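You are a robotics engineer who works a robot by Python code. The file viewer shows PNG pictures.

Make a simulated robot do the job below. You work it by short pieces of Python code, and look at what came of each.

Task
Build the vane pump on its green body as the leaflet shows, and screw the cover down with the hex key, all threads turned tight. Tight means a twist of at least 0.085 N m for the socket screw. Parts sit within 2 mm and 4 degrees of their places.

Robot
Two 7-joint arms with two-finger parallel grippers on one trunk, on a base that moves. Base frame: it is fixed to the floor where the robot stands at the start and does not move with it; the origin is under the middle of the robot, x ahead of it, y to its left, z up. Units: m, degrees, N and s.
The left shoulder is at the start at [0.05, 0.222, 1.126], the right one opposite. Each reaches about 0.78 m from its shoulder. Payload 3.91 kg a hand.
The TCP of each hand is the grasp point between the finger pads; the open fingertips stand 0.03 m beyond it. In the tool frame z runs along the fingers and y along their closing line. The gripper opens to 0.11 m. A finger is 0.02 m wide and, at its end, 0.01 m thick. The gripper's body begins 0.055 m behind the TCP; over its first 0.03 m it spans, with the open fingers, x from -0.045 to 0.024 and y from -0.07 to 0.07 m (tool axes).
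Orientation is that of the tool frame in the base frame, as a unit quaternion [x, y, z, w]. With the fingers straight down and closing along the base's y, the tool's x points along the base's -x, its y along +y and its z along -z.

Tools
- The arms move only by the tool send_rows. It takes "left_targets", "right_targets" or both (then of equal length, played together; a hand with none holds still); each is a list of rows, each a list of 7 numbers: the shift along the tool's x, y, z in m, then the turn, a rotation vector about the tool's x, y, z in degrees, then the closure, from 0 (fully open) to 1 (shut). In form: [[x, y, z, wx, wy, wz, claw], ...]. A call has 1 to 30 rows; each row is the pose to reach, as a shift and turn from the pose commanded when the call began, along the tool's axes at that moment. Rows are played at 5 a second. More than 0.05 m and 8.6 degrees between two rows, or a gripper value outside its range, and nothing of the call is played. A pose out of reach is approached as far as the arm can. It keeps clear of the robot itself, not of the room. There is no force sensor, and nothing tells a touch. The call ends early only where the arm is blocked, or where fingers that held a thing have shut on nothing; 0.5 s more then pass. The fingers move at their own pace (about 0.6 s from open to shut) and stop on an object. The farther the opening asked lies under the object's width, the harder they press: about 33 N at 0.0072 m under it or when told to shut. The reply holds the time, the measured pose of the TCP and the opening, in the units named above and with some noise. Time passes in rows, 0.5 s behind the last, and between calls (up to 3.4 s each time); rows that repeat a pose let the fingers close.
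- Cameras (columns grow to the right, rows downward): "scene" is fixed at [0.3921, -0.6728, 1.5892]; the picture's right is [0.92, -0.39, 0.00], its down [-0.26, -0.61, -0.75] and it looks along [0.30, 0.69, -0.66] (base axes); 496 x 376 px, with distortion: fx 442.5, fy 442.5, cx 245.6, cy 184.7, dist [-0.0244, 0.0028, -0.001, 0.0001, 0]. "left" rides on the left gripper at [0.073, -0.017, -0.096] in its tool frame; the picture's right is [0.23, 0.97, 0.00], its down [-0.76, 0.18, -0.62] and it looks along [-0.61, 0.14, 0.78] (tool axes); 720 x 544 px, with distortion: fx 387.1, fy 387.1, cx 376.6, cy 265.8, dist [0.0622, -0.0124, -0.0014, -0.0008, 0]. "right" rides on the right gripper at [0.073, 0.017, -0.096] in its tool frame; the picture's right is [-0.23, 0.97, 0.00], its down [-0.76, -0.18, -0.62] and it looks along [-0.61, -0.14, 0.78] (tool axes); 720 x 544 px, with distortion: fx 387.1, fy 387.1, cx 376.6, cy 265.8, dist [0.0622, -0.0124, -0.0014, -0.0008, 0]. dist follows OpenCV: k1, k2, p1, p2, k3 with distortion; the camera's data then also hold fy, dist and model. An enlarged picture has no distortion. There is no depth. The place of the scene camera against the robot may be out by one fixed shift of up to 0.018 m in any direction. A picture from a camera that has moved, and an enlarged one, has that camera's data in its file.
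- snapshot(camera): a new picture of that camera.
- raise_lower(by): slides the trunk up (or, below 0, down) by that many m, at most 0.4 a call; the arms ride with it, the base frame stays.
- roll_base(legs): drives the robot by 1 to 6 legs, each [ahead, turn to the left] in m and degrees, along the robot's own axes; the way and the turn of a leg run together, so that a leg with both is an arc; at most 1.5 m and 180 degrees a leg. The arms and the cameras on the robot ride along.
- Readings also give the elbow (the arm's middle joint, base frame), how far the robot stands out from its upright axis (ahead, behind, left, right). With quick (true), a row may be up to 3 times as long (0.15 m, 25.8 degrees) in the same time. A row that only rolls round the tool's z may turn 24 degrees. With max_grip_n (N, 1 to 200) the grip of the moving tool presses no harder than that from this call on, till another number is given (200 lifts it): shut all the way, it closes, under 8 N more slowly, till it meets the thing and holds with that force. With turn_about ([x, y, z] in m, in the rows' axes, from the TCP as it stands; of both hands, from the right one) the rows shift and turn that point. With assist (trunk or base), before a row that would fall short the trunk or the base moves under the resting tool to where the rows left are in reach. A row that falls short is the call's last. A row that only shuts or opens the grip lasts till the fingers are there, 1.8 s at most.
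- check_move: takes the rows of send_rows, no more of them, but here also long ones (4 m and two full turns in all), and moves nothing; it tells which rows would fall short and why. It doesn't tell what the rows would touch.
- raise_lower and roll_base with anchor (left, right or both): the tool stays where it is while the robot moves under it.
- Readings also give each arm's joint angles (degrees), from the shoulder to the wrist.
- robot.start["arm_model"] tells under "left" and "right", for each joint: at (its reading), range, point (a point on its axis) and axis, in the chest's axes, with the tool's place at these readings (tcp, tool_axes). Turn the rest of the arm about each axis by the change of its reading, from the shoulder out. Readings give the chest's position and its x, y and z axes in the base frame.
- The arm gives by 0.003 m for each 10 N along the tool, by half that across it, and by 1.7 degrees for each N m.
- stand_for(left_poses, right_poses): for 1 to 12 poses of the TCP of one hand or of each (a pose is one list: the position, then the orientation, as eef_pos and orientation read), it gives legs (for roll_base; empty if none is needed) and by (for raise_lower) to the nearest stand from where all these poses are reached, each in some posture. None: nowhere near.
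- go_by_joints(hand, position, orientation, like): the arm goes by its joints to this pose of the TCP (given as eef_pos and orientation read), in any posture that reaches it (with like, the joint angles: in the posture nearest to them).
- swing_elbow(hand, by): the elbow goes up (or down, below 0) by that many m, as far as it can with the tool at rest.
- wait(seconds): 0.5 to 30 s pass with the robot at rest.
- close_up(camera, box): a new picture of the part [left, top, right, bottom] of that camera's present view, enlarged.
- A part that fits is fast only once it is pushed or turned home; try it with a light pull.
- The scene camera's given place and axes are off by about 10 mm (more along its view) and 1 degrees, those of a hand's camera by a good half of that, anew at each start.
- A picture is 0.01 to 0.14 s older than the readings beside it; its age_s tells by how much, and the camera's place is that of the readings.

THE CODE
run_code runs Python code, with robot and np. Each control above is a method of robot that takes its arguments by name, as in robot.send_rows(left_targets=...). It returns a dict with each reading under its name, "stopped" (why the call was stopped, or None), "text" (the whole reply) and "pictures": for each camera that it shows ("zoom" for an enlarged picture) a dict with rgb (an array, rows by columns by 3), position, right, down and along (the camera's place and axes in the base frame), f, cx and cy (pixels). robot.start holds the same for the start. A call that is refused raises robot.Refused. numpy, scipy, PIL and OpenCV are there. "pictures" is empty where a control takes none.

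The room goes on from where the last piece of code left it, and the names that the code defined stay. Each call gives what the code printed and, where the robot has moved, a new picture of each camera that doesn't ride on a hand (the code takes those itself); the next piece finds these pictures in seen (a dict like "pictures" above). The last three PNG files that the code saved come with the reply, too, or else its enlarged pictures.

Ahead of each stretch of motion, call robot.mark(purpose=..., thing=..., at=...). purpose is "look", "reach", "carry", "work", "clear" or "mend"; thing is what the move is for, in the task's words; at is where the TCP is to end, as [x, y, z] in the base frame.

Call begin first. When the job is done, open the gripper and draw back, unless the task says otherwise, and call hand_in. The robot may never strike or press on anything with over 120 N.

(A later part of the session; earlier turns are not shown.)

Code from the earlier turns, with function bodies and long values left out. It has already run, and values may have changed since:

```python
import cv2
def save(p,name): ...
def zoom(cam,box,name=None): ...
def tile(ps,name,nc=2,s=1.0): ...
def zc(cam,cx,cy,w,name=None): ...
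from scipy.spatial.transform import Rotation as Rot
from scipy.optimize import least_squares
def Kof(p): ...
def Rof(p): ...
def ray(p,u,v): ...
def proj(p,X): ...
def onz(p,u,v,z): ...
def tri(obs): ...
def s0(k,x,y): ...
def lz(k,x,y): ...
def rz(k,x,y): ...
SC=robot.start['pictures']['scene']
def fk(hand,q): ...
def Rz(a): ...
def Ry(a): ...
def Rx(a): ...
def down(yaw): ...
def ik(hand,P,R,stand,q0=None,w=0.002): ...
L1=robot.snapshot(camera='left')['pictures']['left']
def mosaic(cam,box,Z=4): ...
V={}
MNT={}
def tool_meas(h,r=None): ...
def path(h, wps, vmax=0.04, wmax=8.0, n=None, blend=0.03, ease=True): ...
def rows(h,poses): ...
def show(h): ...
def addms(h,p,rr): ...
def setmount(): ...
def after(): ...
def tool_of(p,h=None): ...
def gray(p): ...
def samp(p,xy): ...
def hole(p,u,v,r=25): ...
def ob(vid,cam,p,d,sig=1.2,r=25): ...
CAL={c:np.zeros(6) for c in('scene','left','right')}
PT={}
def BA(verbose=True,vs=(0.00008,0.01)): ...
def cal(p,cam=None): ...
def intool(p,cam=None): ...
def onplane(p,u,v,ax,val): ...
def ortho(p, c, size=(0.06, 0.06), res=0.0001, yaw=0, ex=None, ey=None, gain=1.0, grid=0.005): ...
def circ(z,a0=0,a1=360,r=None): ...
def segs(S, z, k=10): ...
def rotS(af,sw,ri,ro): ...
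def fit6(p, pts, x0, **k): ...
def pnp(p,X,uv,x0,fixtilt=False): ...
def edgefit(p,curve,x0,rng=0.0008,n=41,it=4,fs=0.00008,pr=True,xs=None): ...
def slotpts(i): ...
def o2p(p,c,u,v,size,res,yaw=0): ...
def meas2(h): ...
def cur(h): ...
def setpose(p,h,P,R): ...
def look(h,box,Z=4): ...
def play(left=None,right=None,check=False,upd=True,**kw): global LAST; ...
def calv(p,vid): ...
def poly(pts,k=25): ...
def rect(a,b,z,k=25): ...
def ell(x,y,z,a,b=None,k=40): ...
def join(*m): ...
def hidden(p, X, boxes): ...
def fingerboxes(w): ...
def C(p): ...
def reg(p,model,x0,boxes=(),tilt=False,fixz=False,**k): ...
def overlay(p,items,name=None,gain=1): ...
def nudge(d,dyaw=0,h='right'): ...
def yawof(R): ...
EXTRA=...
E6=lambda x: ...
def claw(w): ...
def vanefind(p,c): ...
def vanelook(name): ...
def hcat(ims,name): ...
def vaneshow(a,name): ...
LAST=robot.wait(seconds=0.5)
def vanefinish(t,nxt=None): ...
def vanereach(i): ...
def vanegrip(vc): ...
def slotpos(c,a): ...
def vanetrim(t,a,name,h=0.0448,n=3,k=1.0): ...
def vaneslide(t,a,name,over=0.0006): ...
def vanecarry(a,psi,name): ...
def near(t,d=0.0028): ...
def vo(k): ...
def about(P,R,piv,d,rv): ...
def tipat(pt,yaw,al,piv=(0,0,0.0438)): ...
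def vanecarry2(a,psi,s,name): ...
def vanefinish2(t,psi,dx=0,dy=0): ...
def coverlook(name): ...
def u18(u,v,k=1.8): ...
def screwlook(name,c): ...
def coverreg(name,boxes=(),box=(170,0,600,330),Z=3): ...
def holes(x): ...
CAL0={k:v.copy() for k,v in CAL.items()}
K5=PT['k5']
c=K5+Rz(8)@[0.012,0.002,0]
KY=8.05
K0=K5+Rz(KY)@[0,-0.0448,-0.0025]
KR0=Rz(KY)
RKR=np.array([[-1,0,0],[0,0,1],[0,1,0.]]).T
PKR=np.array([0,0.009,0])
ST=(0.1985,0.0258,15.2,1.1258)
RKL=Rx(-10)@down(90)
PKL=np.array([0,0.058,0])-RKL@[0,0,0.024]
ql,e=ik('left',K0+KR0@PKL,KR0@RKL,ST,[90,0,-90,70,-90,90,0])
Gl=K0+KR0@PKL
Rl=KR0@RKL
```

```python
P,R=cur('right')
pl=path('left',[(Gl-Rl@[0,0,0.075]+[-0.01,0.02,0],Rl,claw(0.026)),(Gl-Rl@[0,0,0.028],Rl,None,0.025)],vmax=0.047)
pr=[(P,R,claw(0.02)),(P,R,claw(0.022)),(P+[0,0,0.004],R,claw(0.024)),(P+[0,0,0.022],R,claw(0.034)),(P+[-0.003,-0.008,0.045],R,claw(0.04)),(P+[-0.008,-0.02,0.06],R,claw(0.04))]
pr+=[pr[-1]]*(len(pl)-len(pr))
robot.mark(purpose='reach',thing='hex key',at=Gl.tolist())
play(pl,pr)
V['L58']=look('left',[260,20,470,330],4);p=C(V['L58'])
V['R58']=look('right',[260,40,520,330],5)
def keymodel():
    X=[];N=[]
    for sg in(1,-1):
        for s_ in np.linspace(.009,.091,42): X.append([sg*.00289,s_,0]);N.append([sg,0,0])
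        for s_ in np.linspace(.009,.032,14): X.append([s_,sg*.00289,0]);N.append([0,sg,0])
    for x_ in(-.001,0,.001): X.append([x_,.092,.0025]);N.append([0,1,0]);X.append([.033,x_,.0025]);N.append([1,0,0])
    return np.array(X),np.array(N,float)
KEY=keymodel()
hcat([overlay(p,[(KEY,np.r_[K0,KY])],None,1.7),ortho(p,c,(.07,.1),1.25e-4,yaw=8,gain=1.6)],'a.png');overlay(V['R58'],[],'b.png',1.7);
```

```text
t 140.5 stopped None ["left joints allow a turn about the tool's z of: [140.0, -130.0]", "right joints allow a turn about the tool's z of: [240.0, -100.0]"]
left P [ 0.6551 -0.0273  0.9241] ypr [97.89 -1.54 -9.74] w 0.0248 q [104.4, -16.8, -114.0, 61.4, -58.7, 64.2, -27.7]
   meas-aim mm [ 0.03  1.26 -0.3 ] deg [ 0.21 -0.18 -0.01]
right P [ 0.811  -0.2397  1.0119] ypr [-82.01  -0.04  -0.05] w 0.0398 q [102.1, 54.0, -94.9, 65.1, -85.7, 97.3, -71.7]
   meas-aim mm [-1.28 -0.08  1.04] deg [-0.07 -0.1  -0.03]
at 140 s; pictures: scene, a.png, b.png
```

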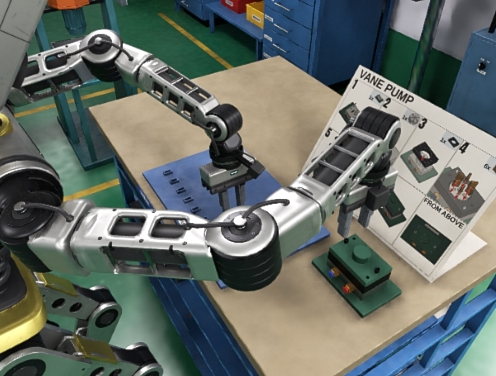

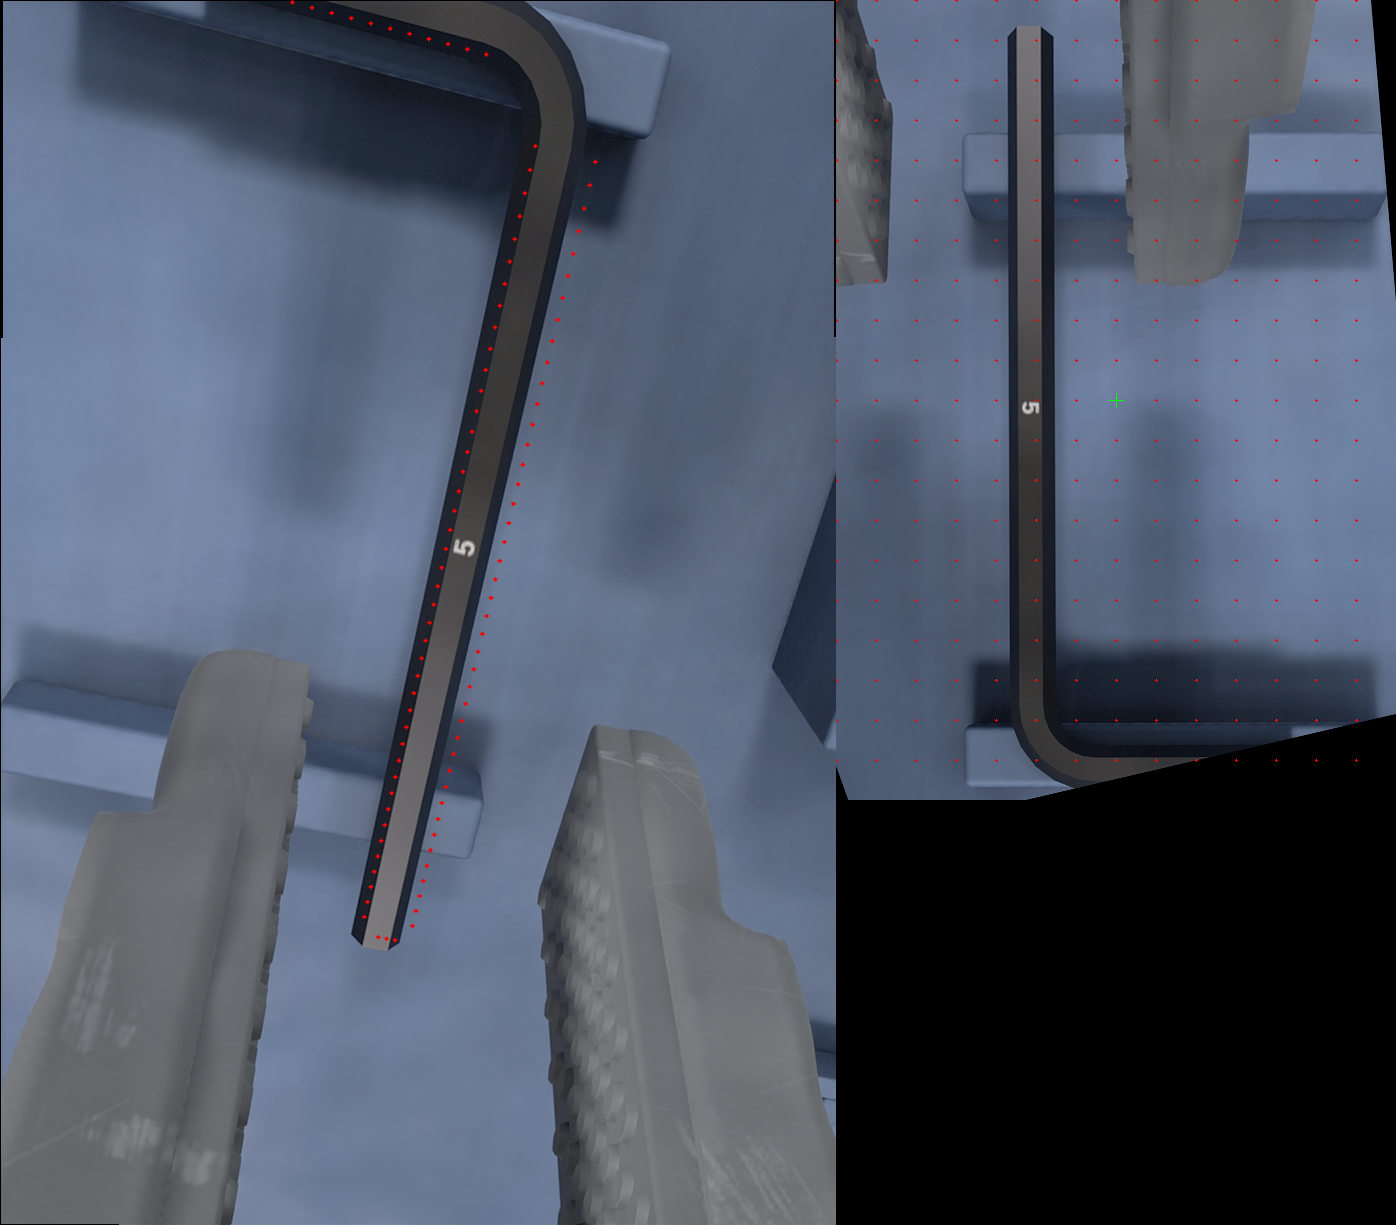

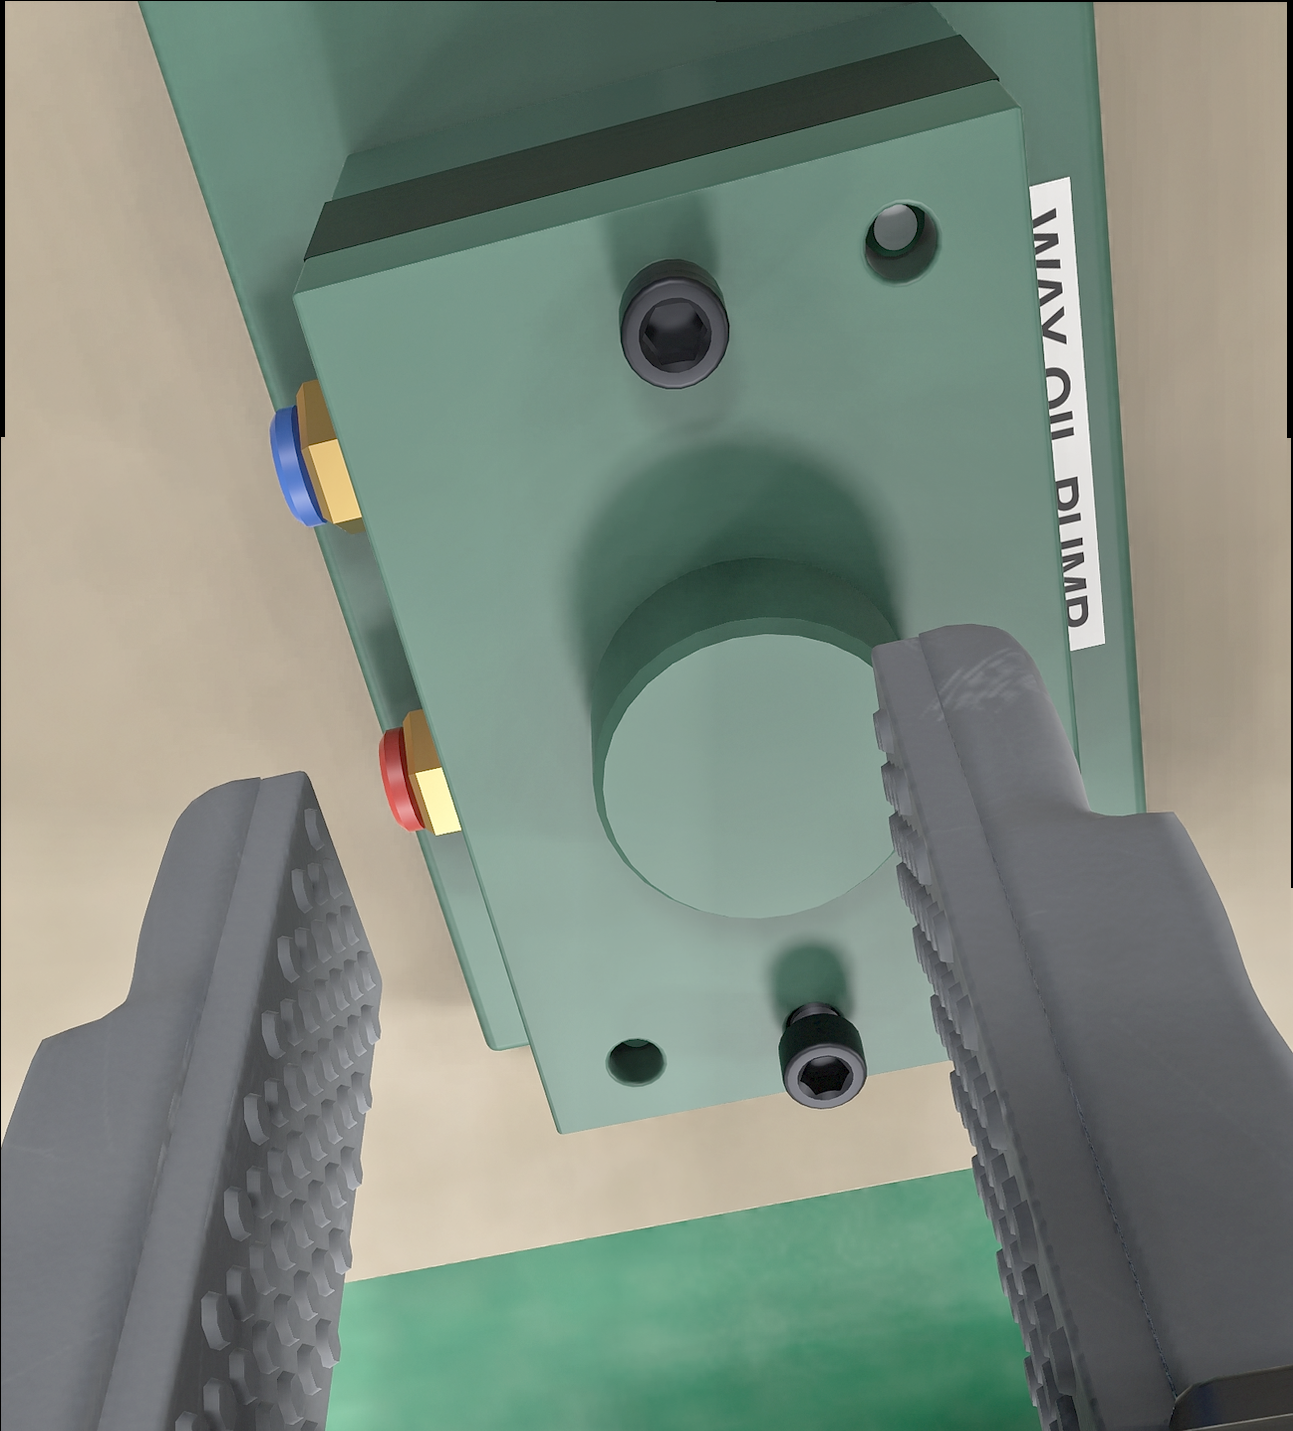

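```python
def fingerfit(obs):
    f=lambda x:np.concatenate([(proj(q,[x[0],x[1]+sg*(w/2+x[3]),x[2]])[0]-uv)/q['f'] for q,w,sg,uv in obs])*1000
    s_=least_squares(f,[.01,0,.03,0]);print(s_.x*1000,s_.fun.round(1));return s_.x
a=intool(V['L58']);b=intool(V['L1']);b0=intool(L1,'left')
fl=fingerfit([(a,.0248,-1,(308,664)),(a,.0248,1,(595,725)),(b,.11,-1,(804,639)),(b0,.11,1,(517,227.5))])
a=intool(V['R58']);b=intool(V['R1'])
fr=fingerfit([(a,.0398,1,(872,647)),(a,.0398,-1,(305,771)),(b,.11,1,(1303,508)),(b,.11,-1,(88,772))])
p=C(V['L58']);xk=reg(p,KEY,np.r_[K0+Rz(8)@[.0013,.001,0],KY],fixz=True);print(onz(p,463,548,K5[2])-K5)
```

```text
[ 9.7837 -0.914  27.1716  1.1357] [ 1.   1.6  1.3  0.5 -1.2  0.  -1.  -2.3]
[ 9.5835  0.0842 30.1759  1.1083] [ 0.   0.5 -0.1 -0.1  0.1  0.  -0.  -0.5]
fit [ 0.66566 -0.09389  8.20674] med res mm 0.035
[0.0012 0.0014 0.    ]
at 140 s; pictures: none, as the robot has not moved
```

```python
CAL['left'][:3]+=MNT['left'][1].T@np.array([-0.0002,0.0009,0.0027])
p=C(V['L58']);xk=reg(p,KEY,np.r_[K0+[.0003,.0005,-.001],8.2],fixz=True,rng=0.0015,it=6)
KRp=Rz(xk[3]);Gl=xk[:3]+KRp@PKL-[0,0,0.0005];Rl=KRp@RKL
robot.mark(purpose='reach',thing='hex key',at=Gl.tolist())
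play(left=[(Gl-Rl@[0,0,0.018],Rl,claw(0.022)),(Gl-Rl@[0,0,0.006],Rl,claw(0.018)),(Gl,Rl,claw(0.014)),(Gl,Rl,1.0)])
V['L59']=look('left',[230,20,490,340],4);p=C(V['L59']);PICK=cur('left')
hcat([overlay(p,[(KEY,xk)],None,1.7),cv2.resize(zc('scene',238,215,70)['rgb'],None,fx=1.5,fy=1.5)],'a.png')
```

```text
fit [ 0.66519 -0.09578  8.20617] med res mm 0.006
t 141.9 stopped None ["left joints allow a turn about the tool's z of: [140.0, -200.0]"]
left P [ 0.6573 -0.0343  0.8953] ypr [98.   -1.4  -9.95] w 0.0045 q [100.5, -18.9, -115.7, 58.3, -60.1, 62.5, -28.3]
   meas-aim mm [ 1.98 -0.1  -0.16] deg [-0.11  0.01 -0.18]
at 142 s; pictures: scene, a.png
```

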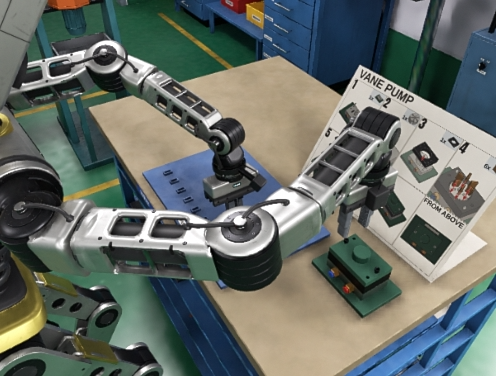

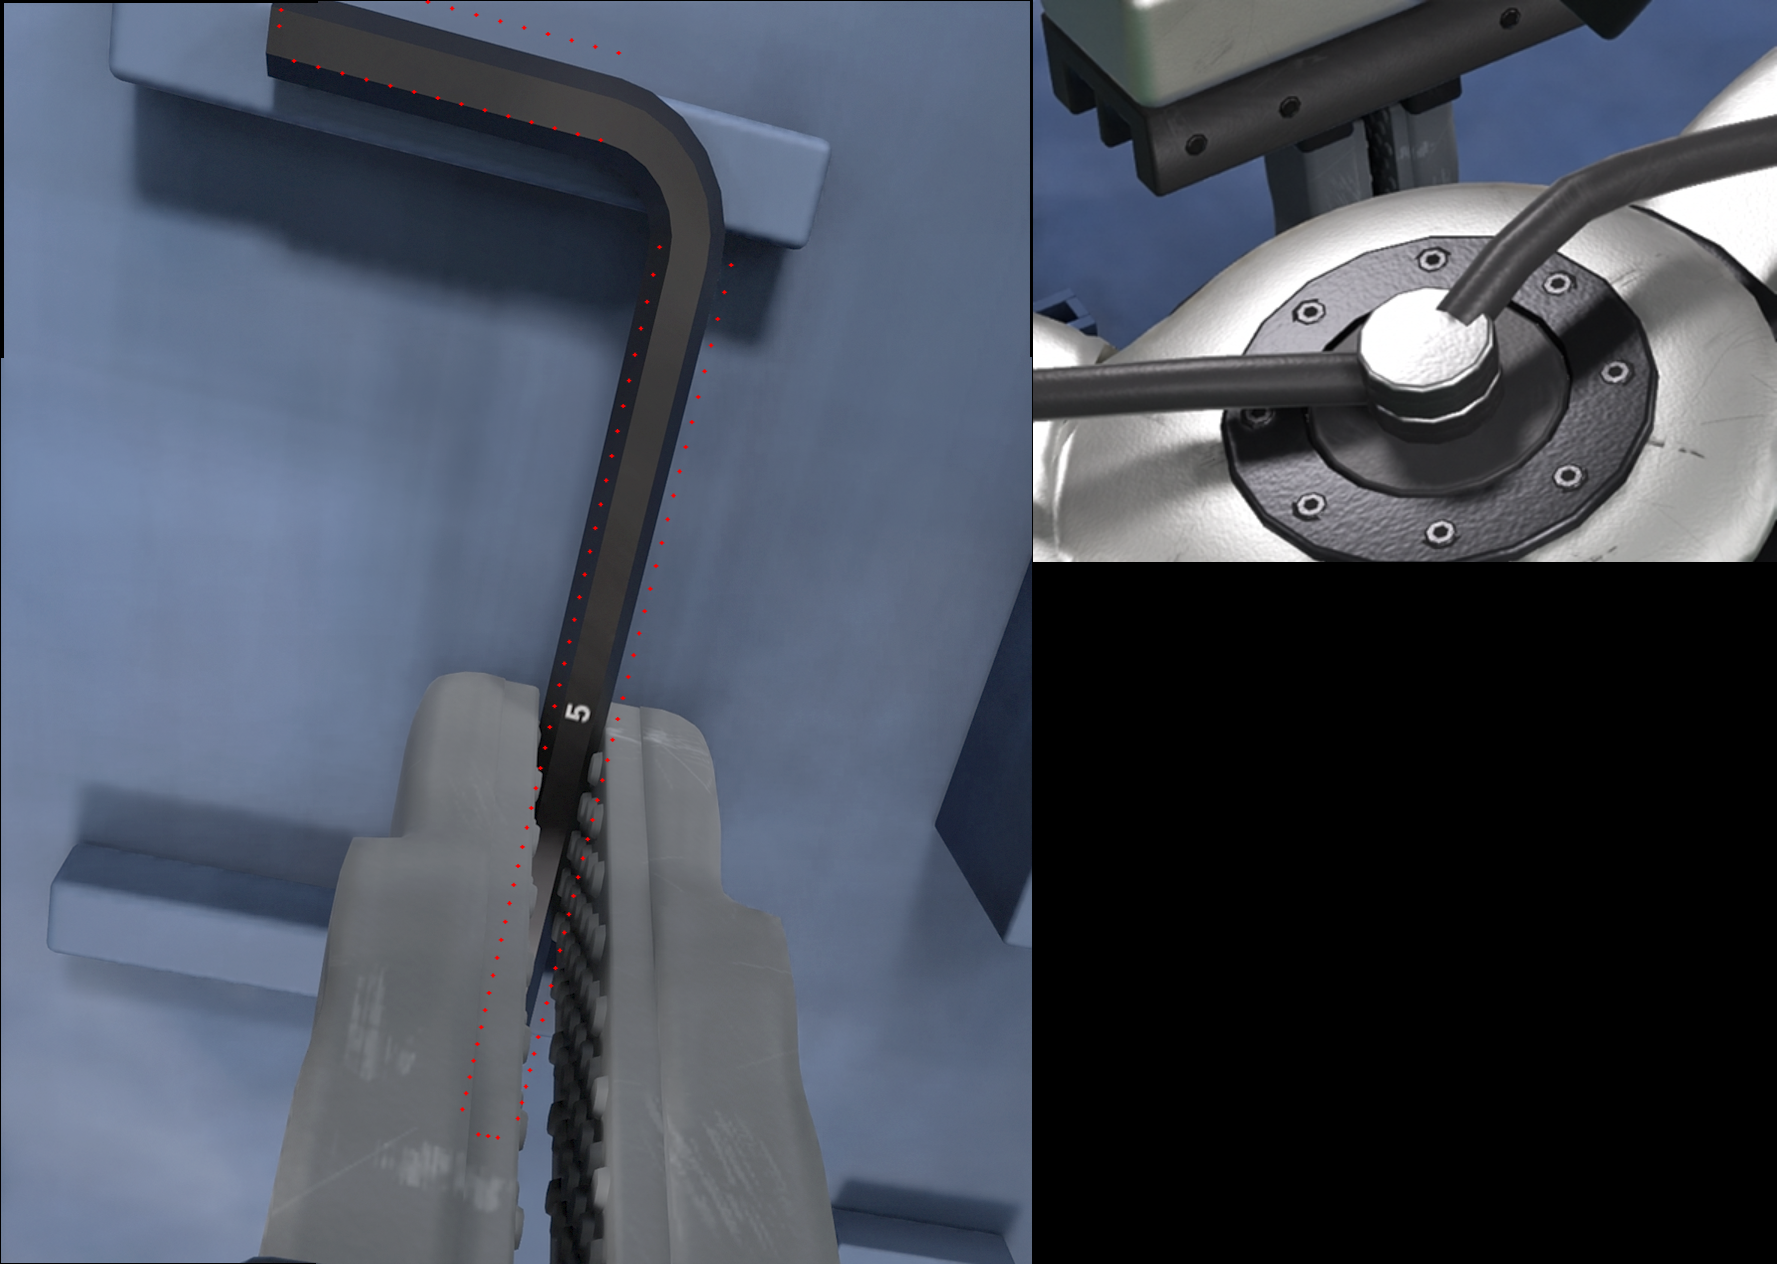

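```python
xk=reg(p,KEY,xk+[.0007,.0018,0,0],[([-.011,-.003,-.06],[.011,.003,.031])],fixz=True,rng=0.0006)
P,R=cur('left');PKL=Rz(xk[3]).T@(P-xk[:3]);RKL=Rz(xk[3]).T@R;print(PKL)
KP=np.array([0.67,-0.08,0.99]);KR=Rz(8)@Rx(-45)
Gr=KP+KR@PKR;Rr=KR@RKR
pr=path('right',[(Gr-Rr@[0,0,0.10],Rr,claw(0.03)),(Gr-Rr@[0,0,0.06],Rr,None,0.025)])
pl=path('left',[(P+[0,0,0.025],R,None,0.015),(KP+KR@PKL,KR@RKL)],wmax=6.5);pl+=[pl[-1]]*(len(pr)-len(pl));print(len(pr),len(pl))
play(pl,pr,check=True)
robot.mark(purpose='carry',thing='hex key',at=(KP+KR@PKL).tolist())
play(pl,pr)
def Kx(P,R): return np.r_[P,Rot.from_matrix(R).as_euler('zyx',degrees=True)]
def keyL(): P,R=cur('left');K=R@RKL.T;return P-K@PKL,K
V['L60']=look('left',[150,0,560,340],3);V['R60']=look('right',[250,40,520,330],4)
hcat([overlay(C(V['L60']),[(KEY,Kx(*keyL()))],None,1.6)],'a.png');overlay(C(V['R60']),[(KEY,Kx(*keyL()))],'b.png',1.6);
```

```text
fit [ 0.66568 -0.09413  7.92133] med res mm 0.006
[-0.0001  0.0604  0.0231]
15 15
every row is in reach
t 145.3 stopped None ["left joints allow a turn about the tool's z of: [130.0, -290.0]", "right joints allow a turn about the tool's z of: [330.0, -20.0]"]
left P [ 0.6615 -0.0218  0.9639] ypr [ 94.83  -6.63 -54.82] w 0.0045 q [87.4, 9.8, -96.4, 82.0, -55.8, 35.7, -44.8]
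   meas-aim mm [-0.34 -0.61  0.8 ] deg [-0.11 -0.04  0.16]
right P [ 0.6757 -0.1149  1.026 ] ypr [ 5.62  5.67 44.74] w 0.0312 q [92.2, 75.8, -85.9, 102.5, -49.8, 71.3, -150.4]
   meas-aim mm [ 0.97  1.15 -0.02] deg [ 0.02  0.1  -0.05]
at 145 s; pictures: scene, a.png, b.png
```

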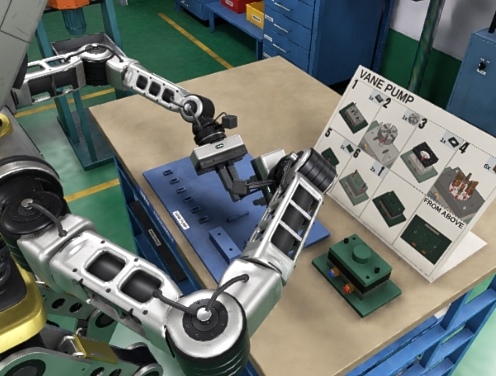

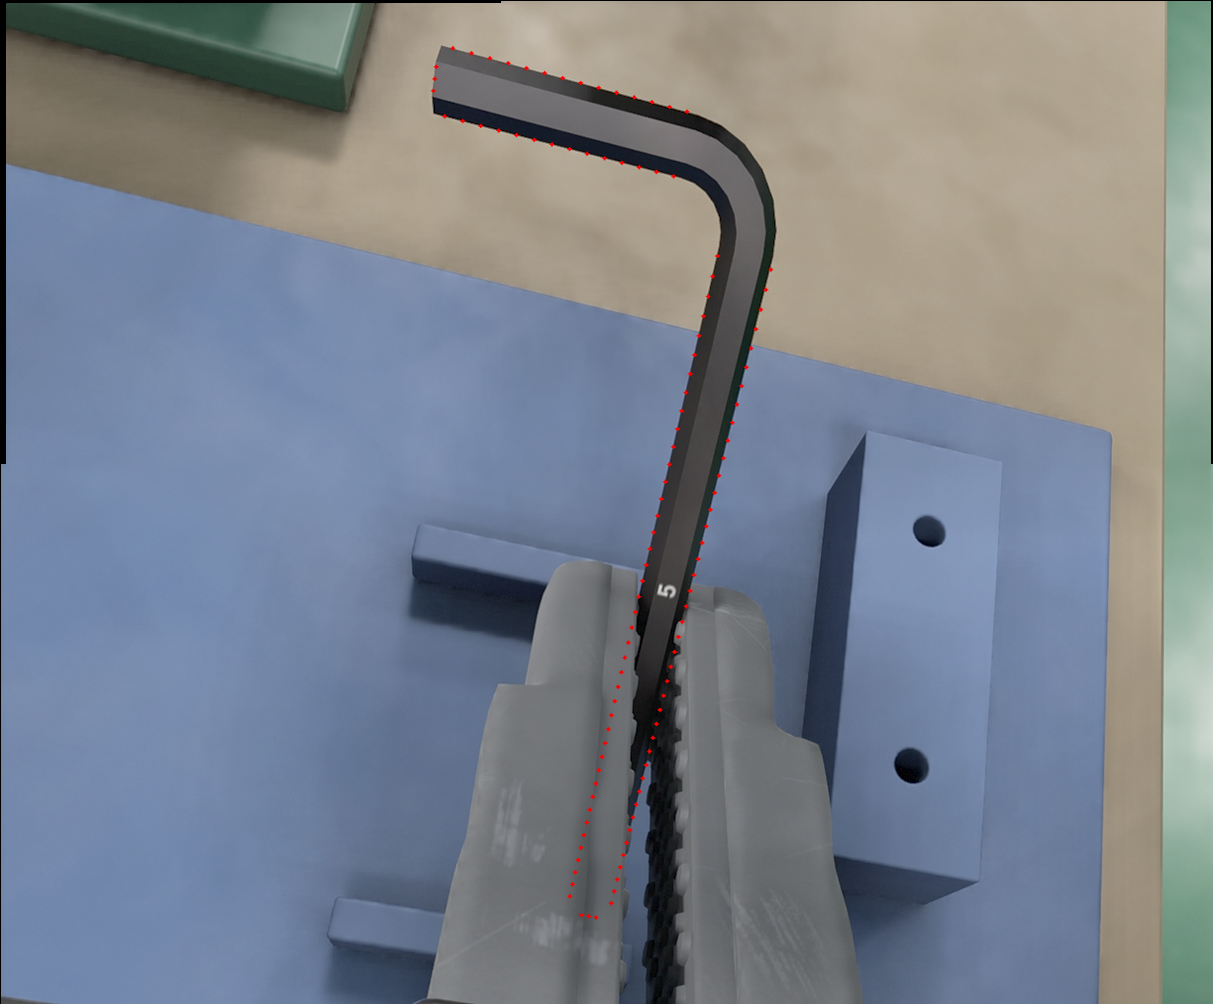

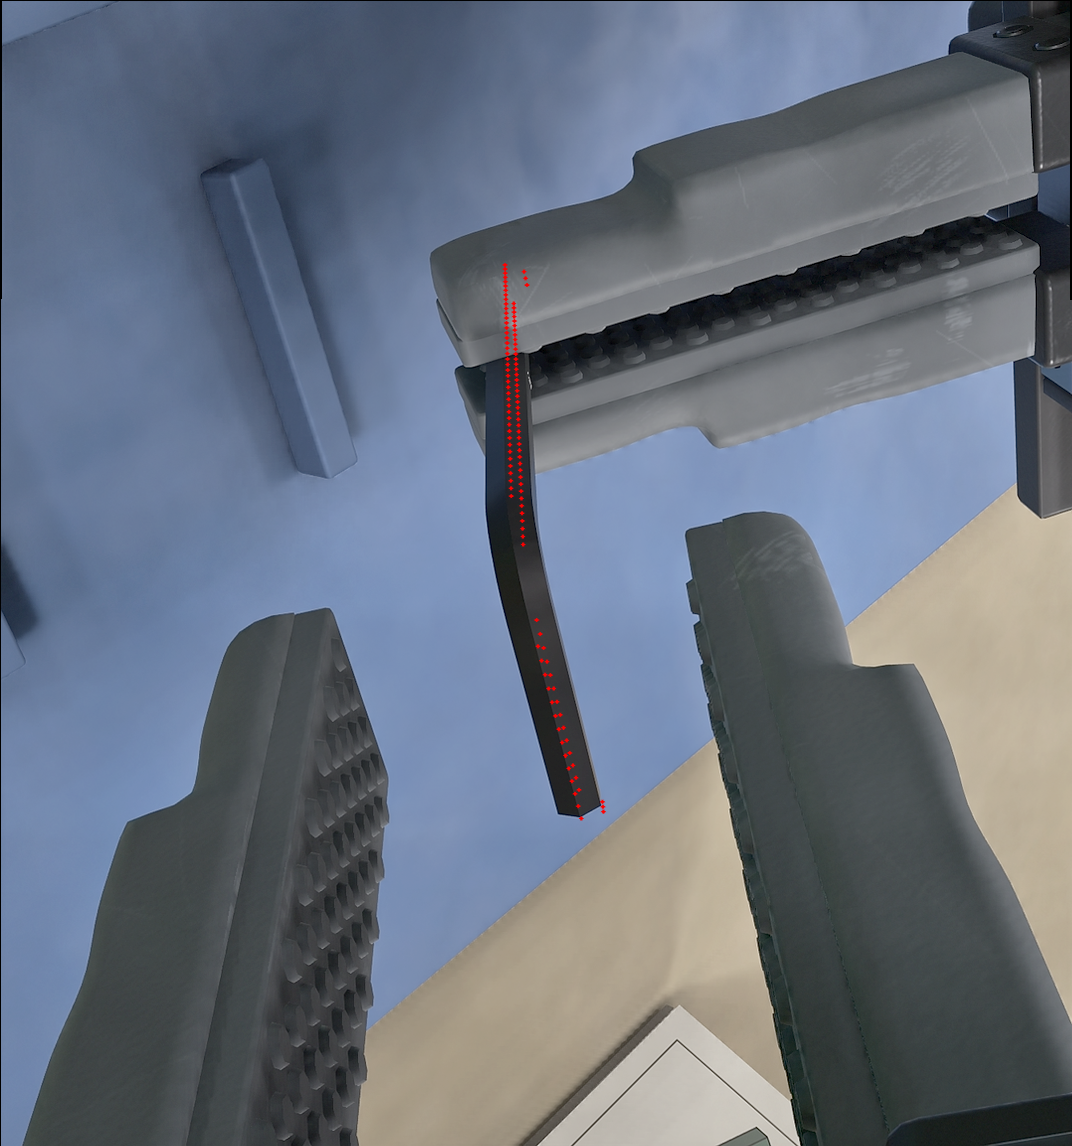

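```python
KPn,KRn=keyL();Rr=KRn@RKR;Gr=KPn+KRn@PKR+Rr@[0,-0.0004,0]
robot.mark(purpose='reach',thing='hex key',at=Gr.tolist())
play(right=path('right',[(Gr,Rr,claw(0.014))],vmax=0.022))
def keyfromleft(name,w):
    V[name]=look('left',[230,0,520,300],4);p=C(V[name]);KPn,KRn=keyL()
    hcat([overlay(p,[(KEY,Kx(KPn,KRn))],None,1.4),ortho(p,KPn+KRn@[0,0.02,w/2+0.003],(.04,.06),5e-5,ex=KRn[:,0],ey=KRn[:,1],gain=1.5)],'a.png');return p
p=keyfromleft('L61',LAST['right_gripper_width'])
```

```text
t 146.6 stopped None ["right joints allow a turn about the tool's z of: [340.0, -20.0]"]
right P [ 0.6686 -0.0741  0.9839] ypr [ 5.7   5.72 44.66] w 0.0142 q [87.1, 71.9, -87.9, 106.2, -54.0, 61.9, -148.3]
   meas-aim mm [-1.03  0.34  0.35] deg [-0.04  0.14  0.02]
at 147 s; pictures: scene, a.png
```

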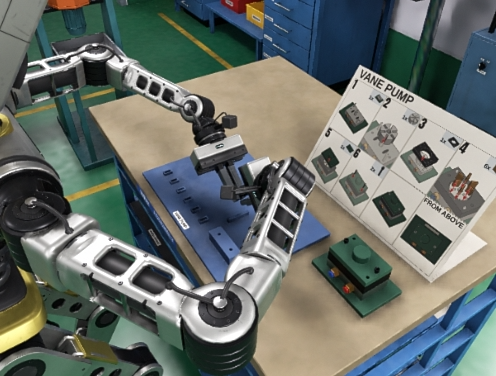

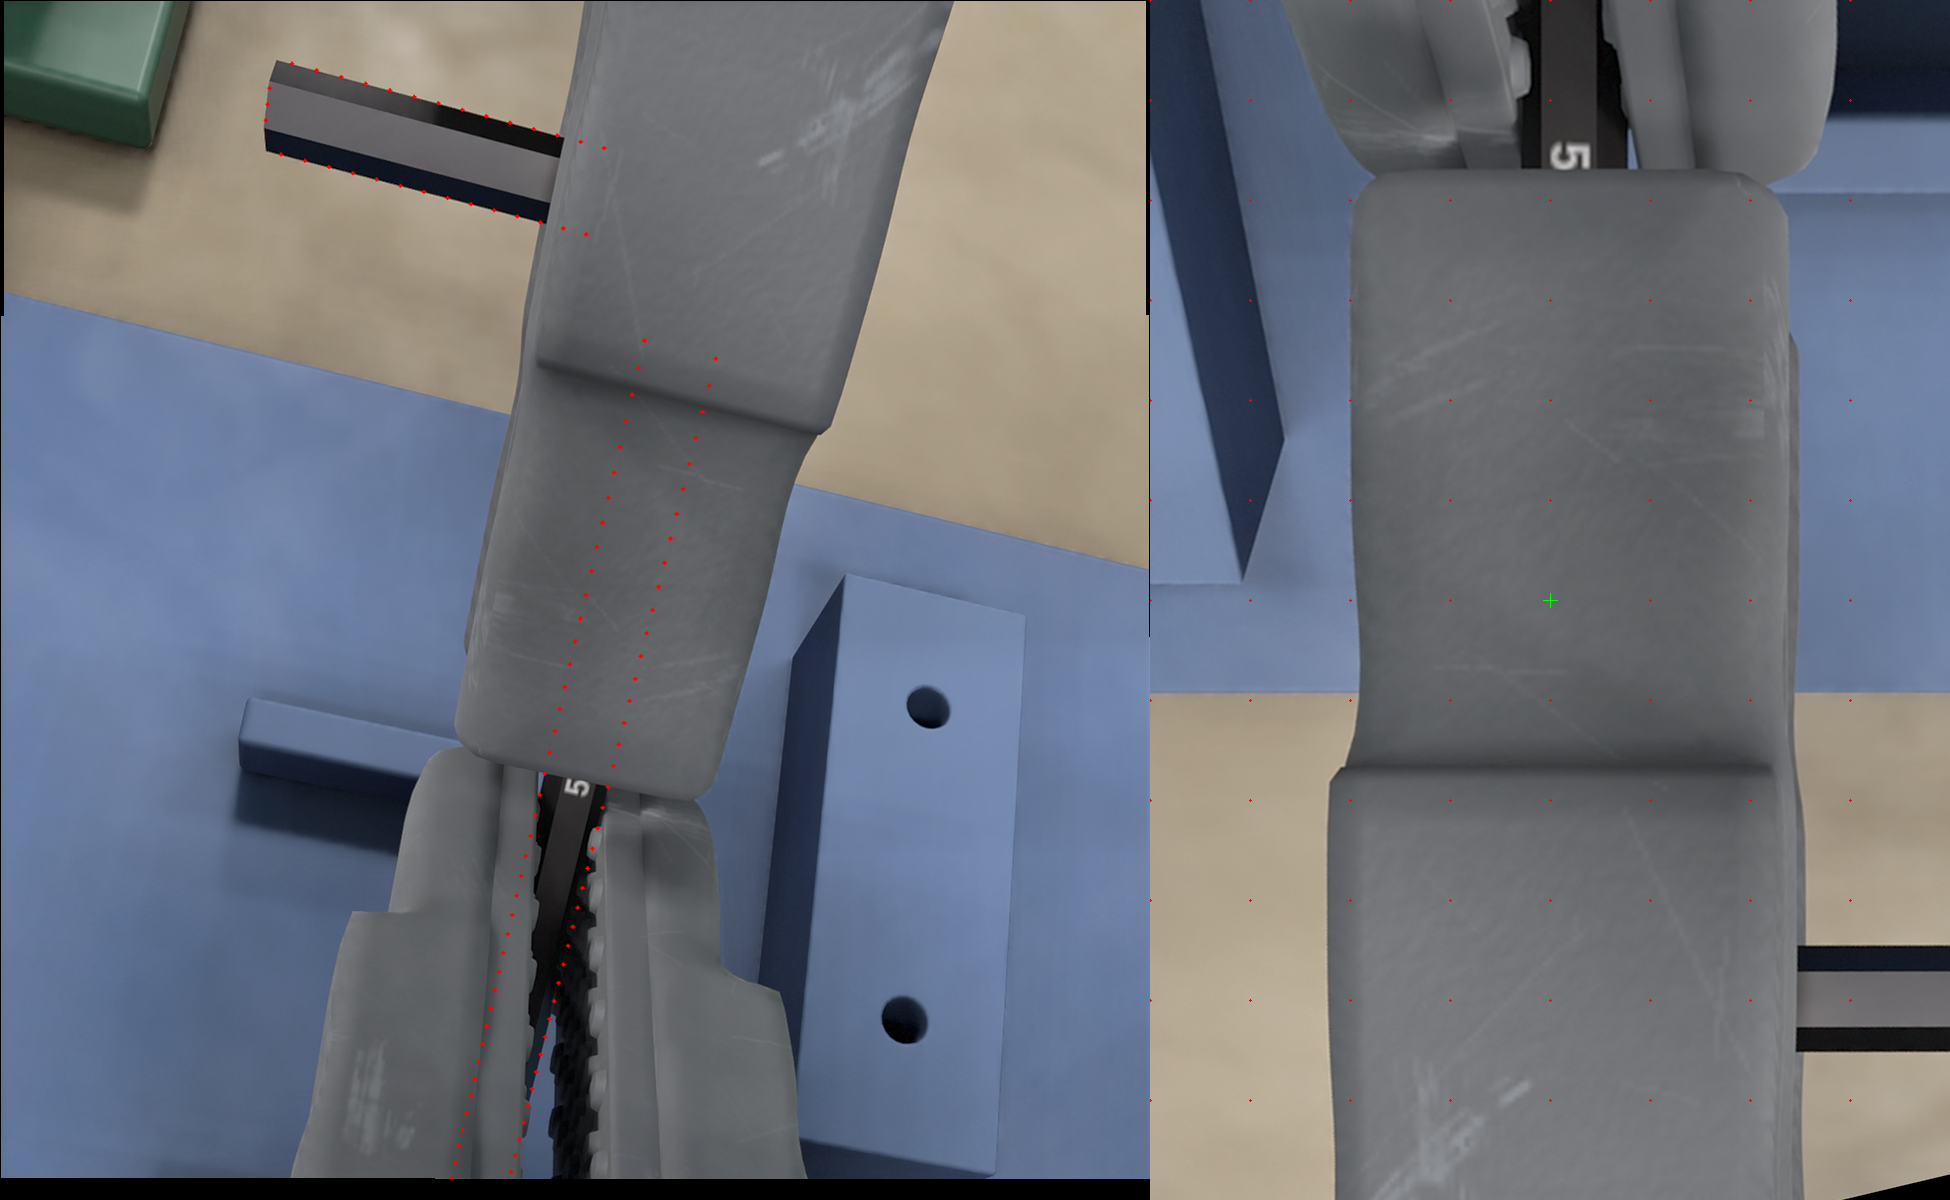

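```python
print(onplane(intool(V['R58']),382,982,2,0.0302))
P,R=cur('right');G=P+R@[0.0011,0,0]
robot.mark(purpose='reach',thing='hex key',at=G.tolist())
play(right=[(G,R,claw(0.014)),(G,R,1.0)],upd=False)
p=keyfromleft('L62',LAST['right_gripper_width']);print(LAST['left_gripper_width'])
```

```text
[-0.0098 -0.0209  0.0302]
t 147.5 stopped None ["right joints allow a turn about the tool's z of: [340.0, -20.0]"]
right P [ 0.6675 -0.0742  0.9839] ypr [ 5.7   5.72 44.66] w 0.0043 q [87.1, 72.1, -87.8, 106.5, -54.0, 61.8, -148.2]
   meas-aim mm [-0.54  0.95  0.13] deg [ 0.13 -0.   -0.04]
0.0045
at 148 s; pictures: scene, a.png
```

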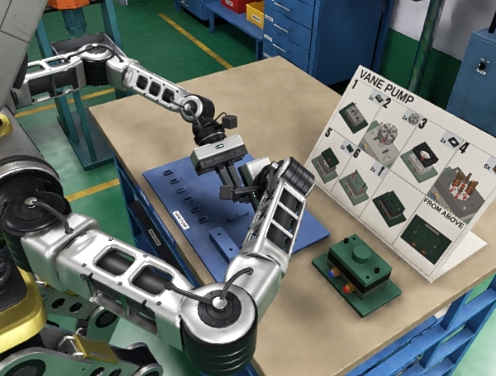

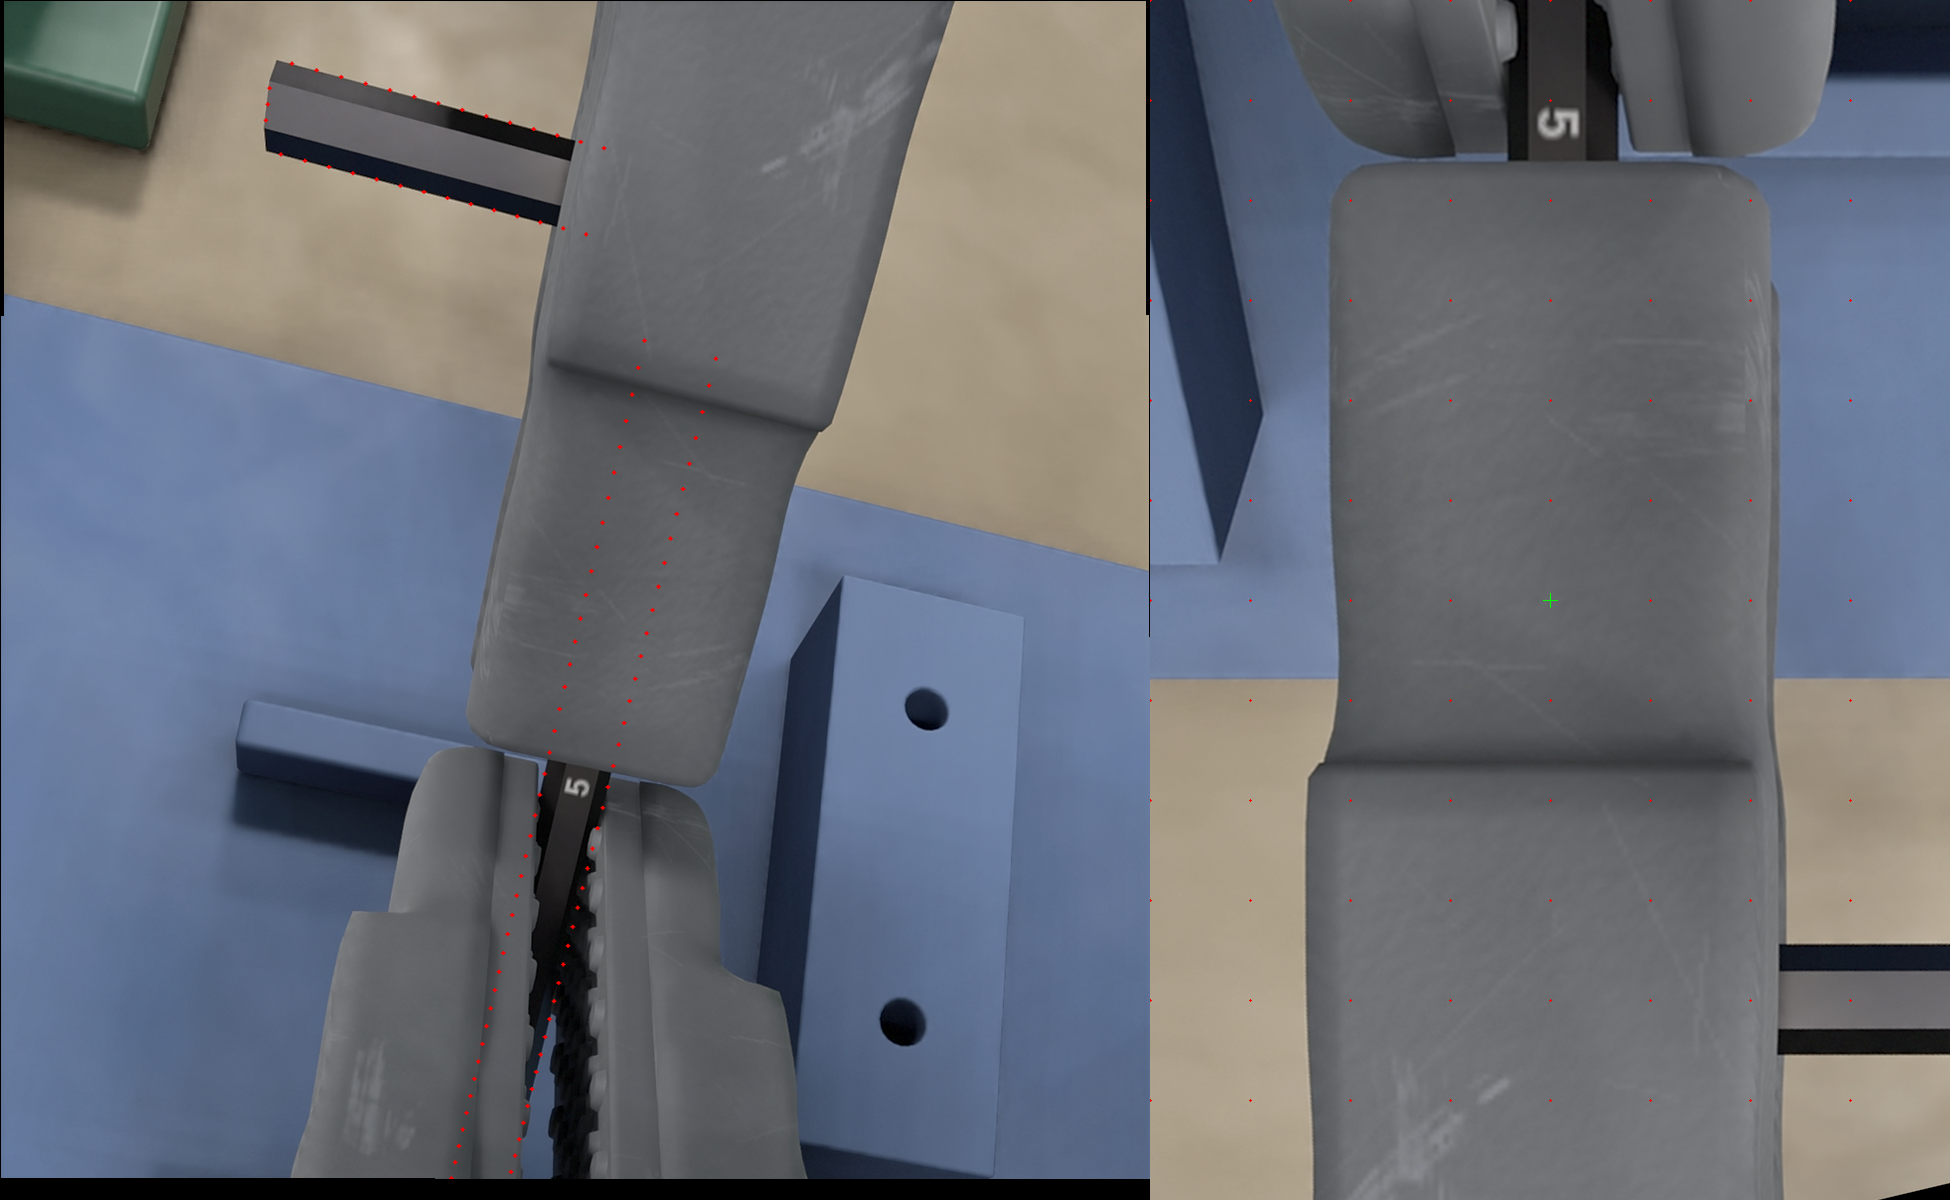

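```python
HAND=(cur('left'),cur('right'));PL,RL=cur('left');P,R=cur('right')
robot.mark(purpose='clear',thing='hex key',at=(PL-RL@[0,0,0.045]).tolist())
play(left=[(PL,RL,claw(0.024))],upd=False)
TIP=np.array([0,0,0.083]);S1=np.array([0.8195,-0.2198,0.929]);S2=np.array([0.8319,-0.3049,0.929])
G=S1+[0,0,0.083+0.004];Rg=down(8)
pr=[(P,R,1.0)]+path('right',[(P-R@[0,0,0.04],R,None,0.025),(G+[-0.01,0.006,0.02],Rg),(G,Rg,None,0.008)],vmax=0.035)
pl=[(PL-RL@[0,0,z],RL,claw(0.024)) for z in(0.012,0.032,0.045)];pl+=[pl[-1]]*(len(pr)-len(pl))
robot.mark(purpose='carry',thing='hex key',at=G.tolist())
play(pl,pr)
def keylook(name,S,gain=1.8):
    V[name]=look('right',[318,100,438,191],6);u,v=proj(cal(SC,'scene'),S)[0];V['S'+name]=zc('scene',round(u),round(v)-4,50);V['S'+name]['cam']='scene'
    p,s=C(V[name]),C(V['S'+name])
    hcat([cv2.resize(overlay(p,[],None,gain)[150:500,225:525],None,fx=2,fy=2,interpolation=cv2.INTER_CUBIC),cv2.resize(overlay(s,[],None,gain)[:350,98:398],None,fx=2,fy=2,interpolation=cv2.INTER_CUBIC),ortho(p,S,(.015,.0175),2.5e-5,gain=gain)],'a.png');return p,s
p,s=keylook('R63',S1)
V['R63w']=look('right',[300,100,480,340],4);overlay(V['R63w'],[],'b.png',1.6);
```

```text
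t 148.1 stopped None ["left joints allow a turn about the tool's z of: [130.0, -290.0]"]
left P [ 0.6615 -0.0218  0.9639] ypr [ 94.83  -6.63 -54.82] w 0.0234 q [87.4, 9.8, -96.3, 81.9, -55.7, 35.9, -45.0]
   meas-aim mm [-0.05  0.44  0.04] deg [-0.06  0.04  0.12]
t 151.2 stopped None ["left joints allow a turn about the tool's z of: [130.0, -290.0]", "right joints allow a turn about the tool's z of: [330.0, -10.0]"]
left P [0.6561 0.0144 0.9898] ypr [ 94.83  -6.66 -54.85] w 0.0234 q [90.1, 16.3, -95.2, 86.7, -53.2, 38.6, -45.8]
   meas-aim mm [-0.72 -0.8   0.19] deg [-0.09 -0.04  0.08]
right P [ 0.8195 -0.2196  1.0158] ypr [ 7.97 -0.08  0.12] w 0.0043 q [101.7, 50.5, -94.4, 62.1, -85.4, 97.3, -161.1]
   meas-aim mm [ 0.    0.31 -0.25] deg [ 0.25 -0.18 -0.07]
at 151 s; pictures: scene, a.png, b.png
```

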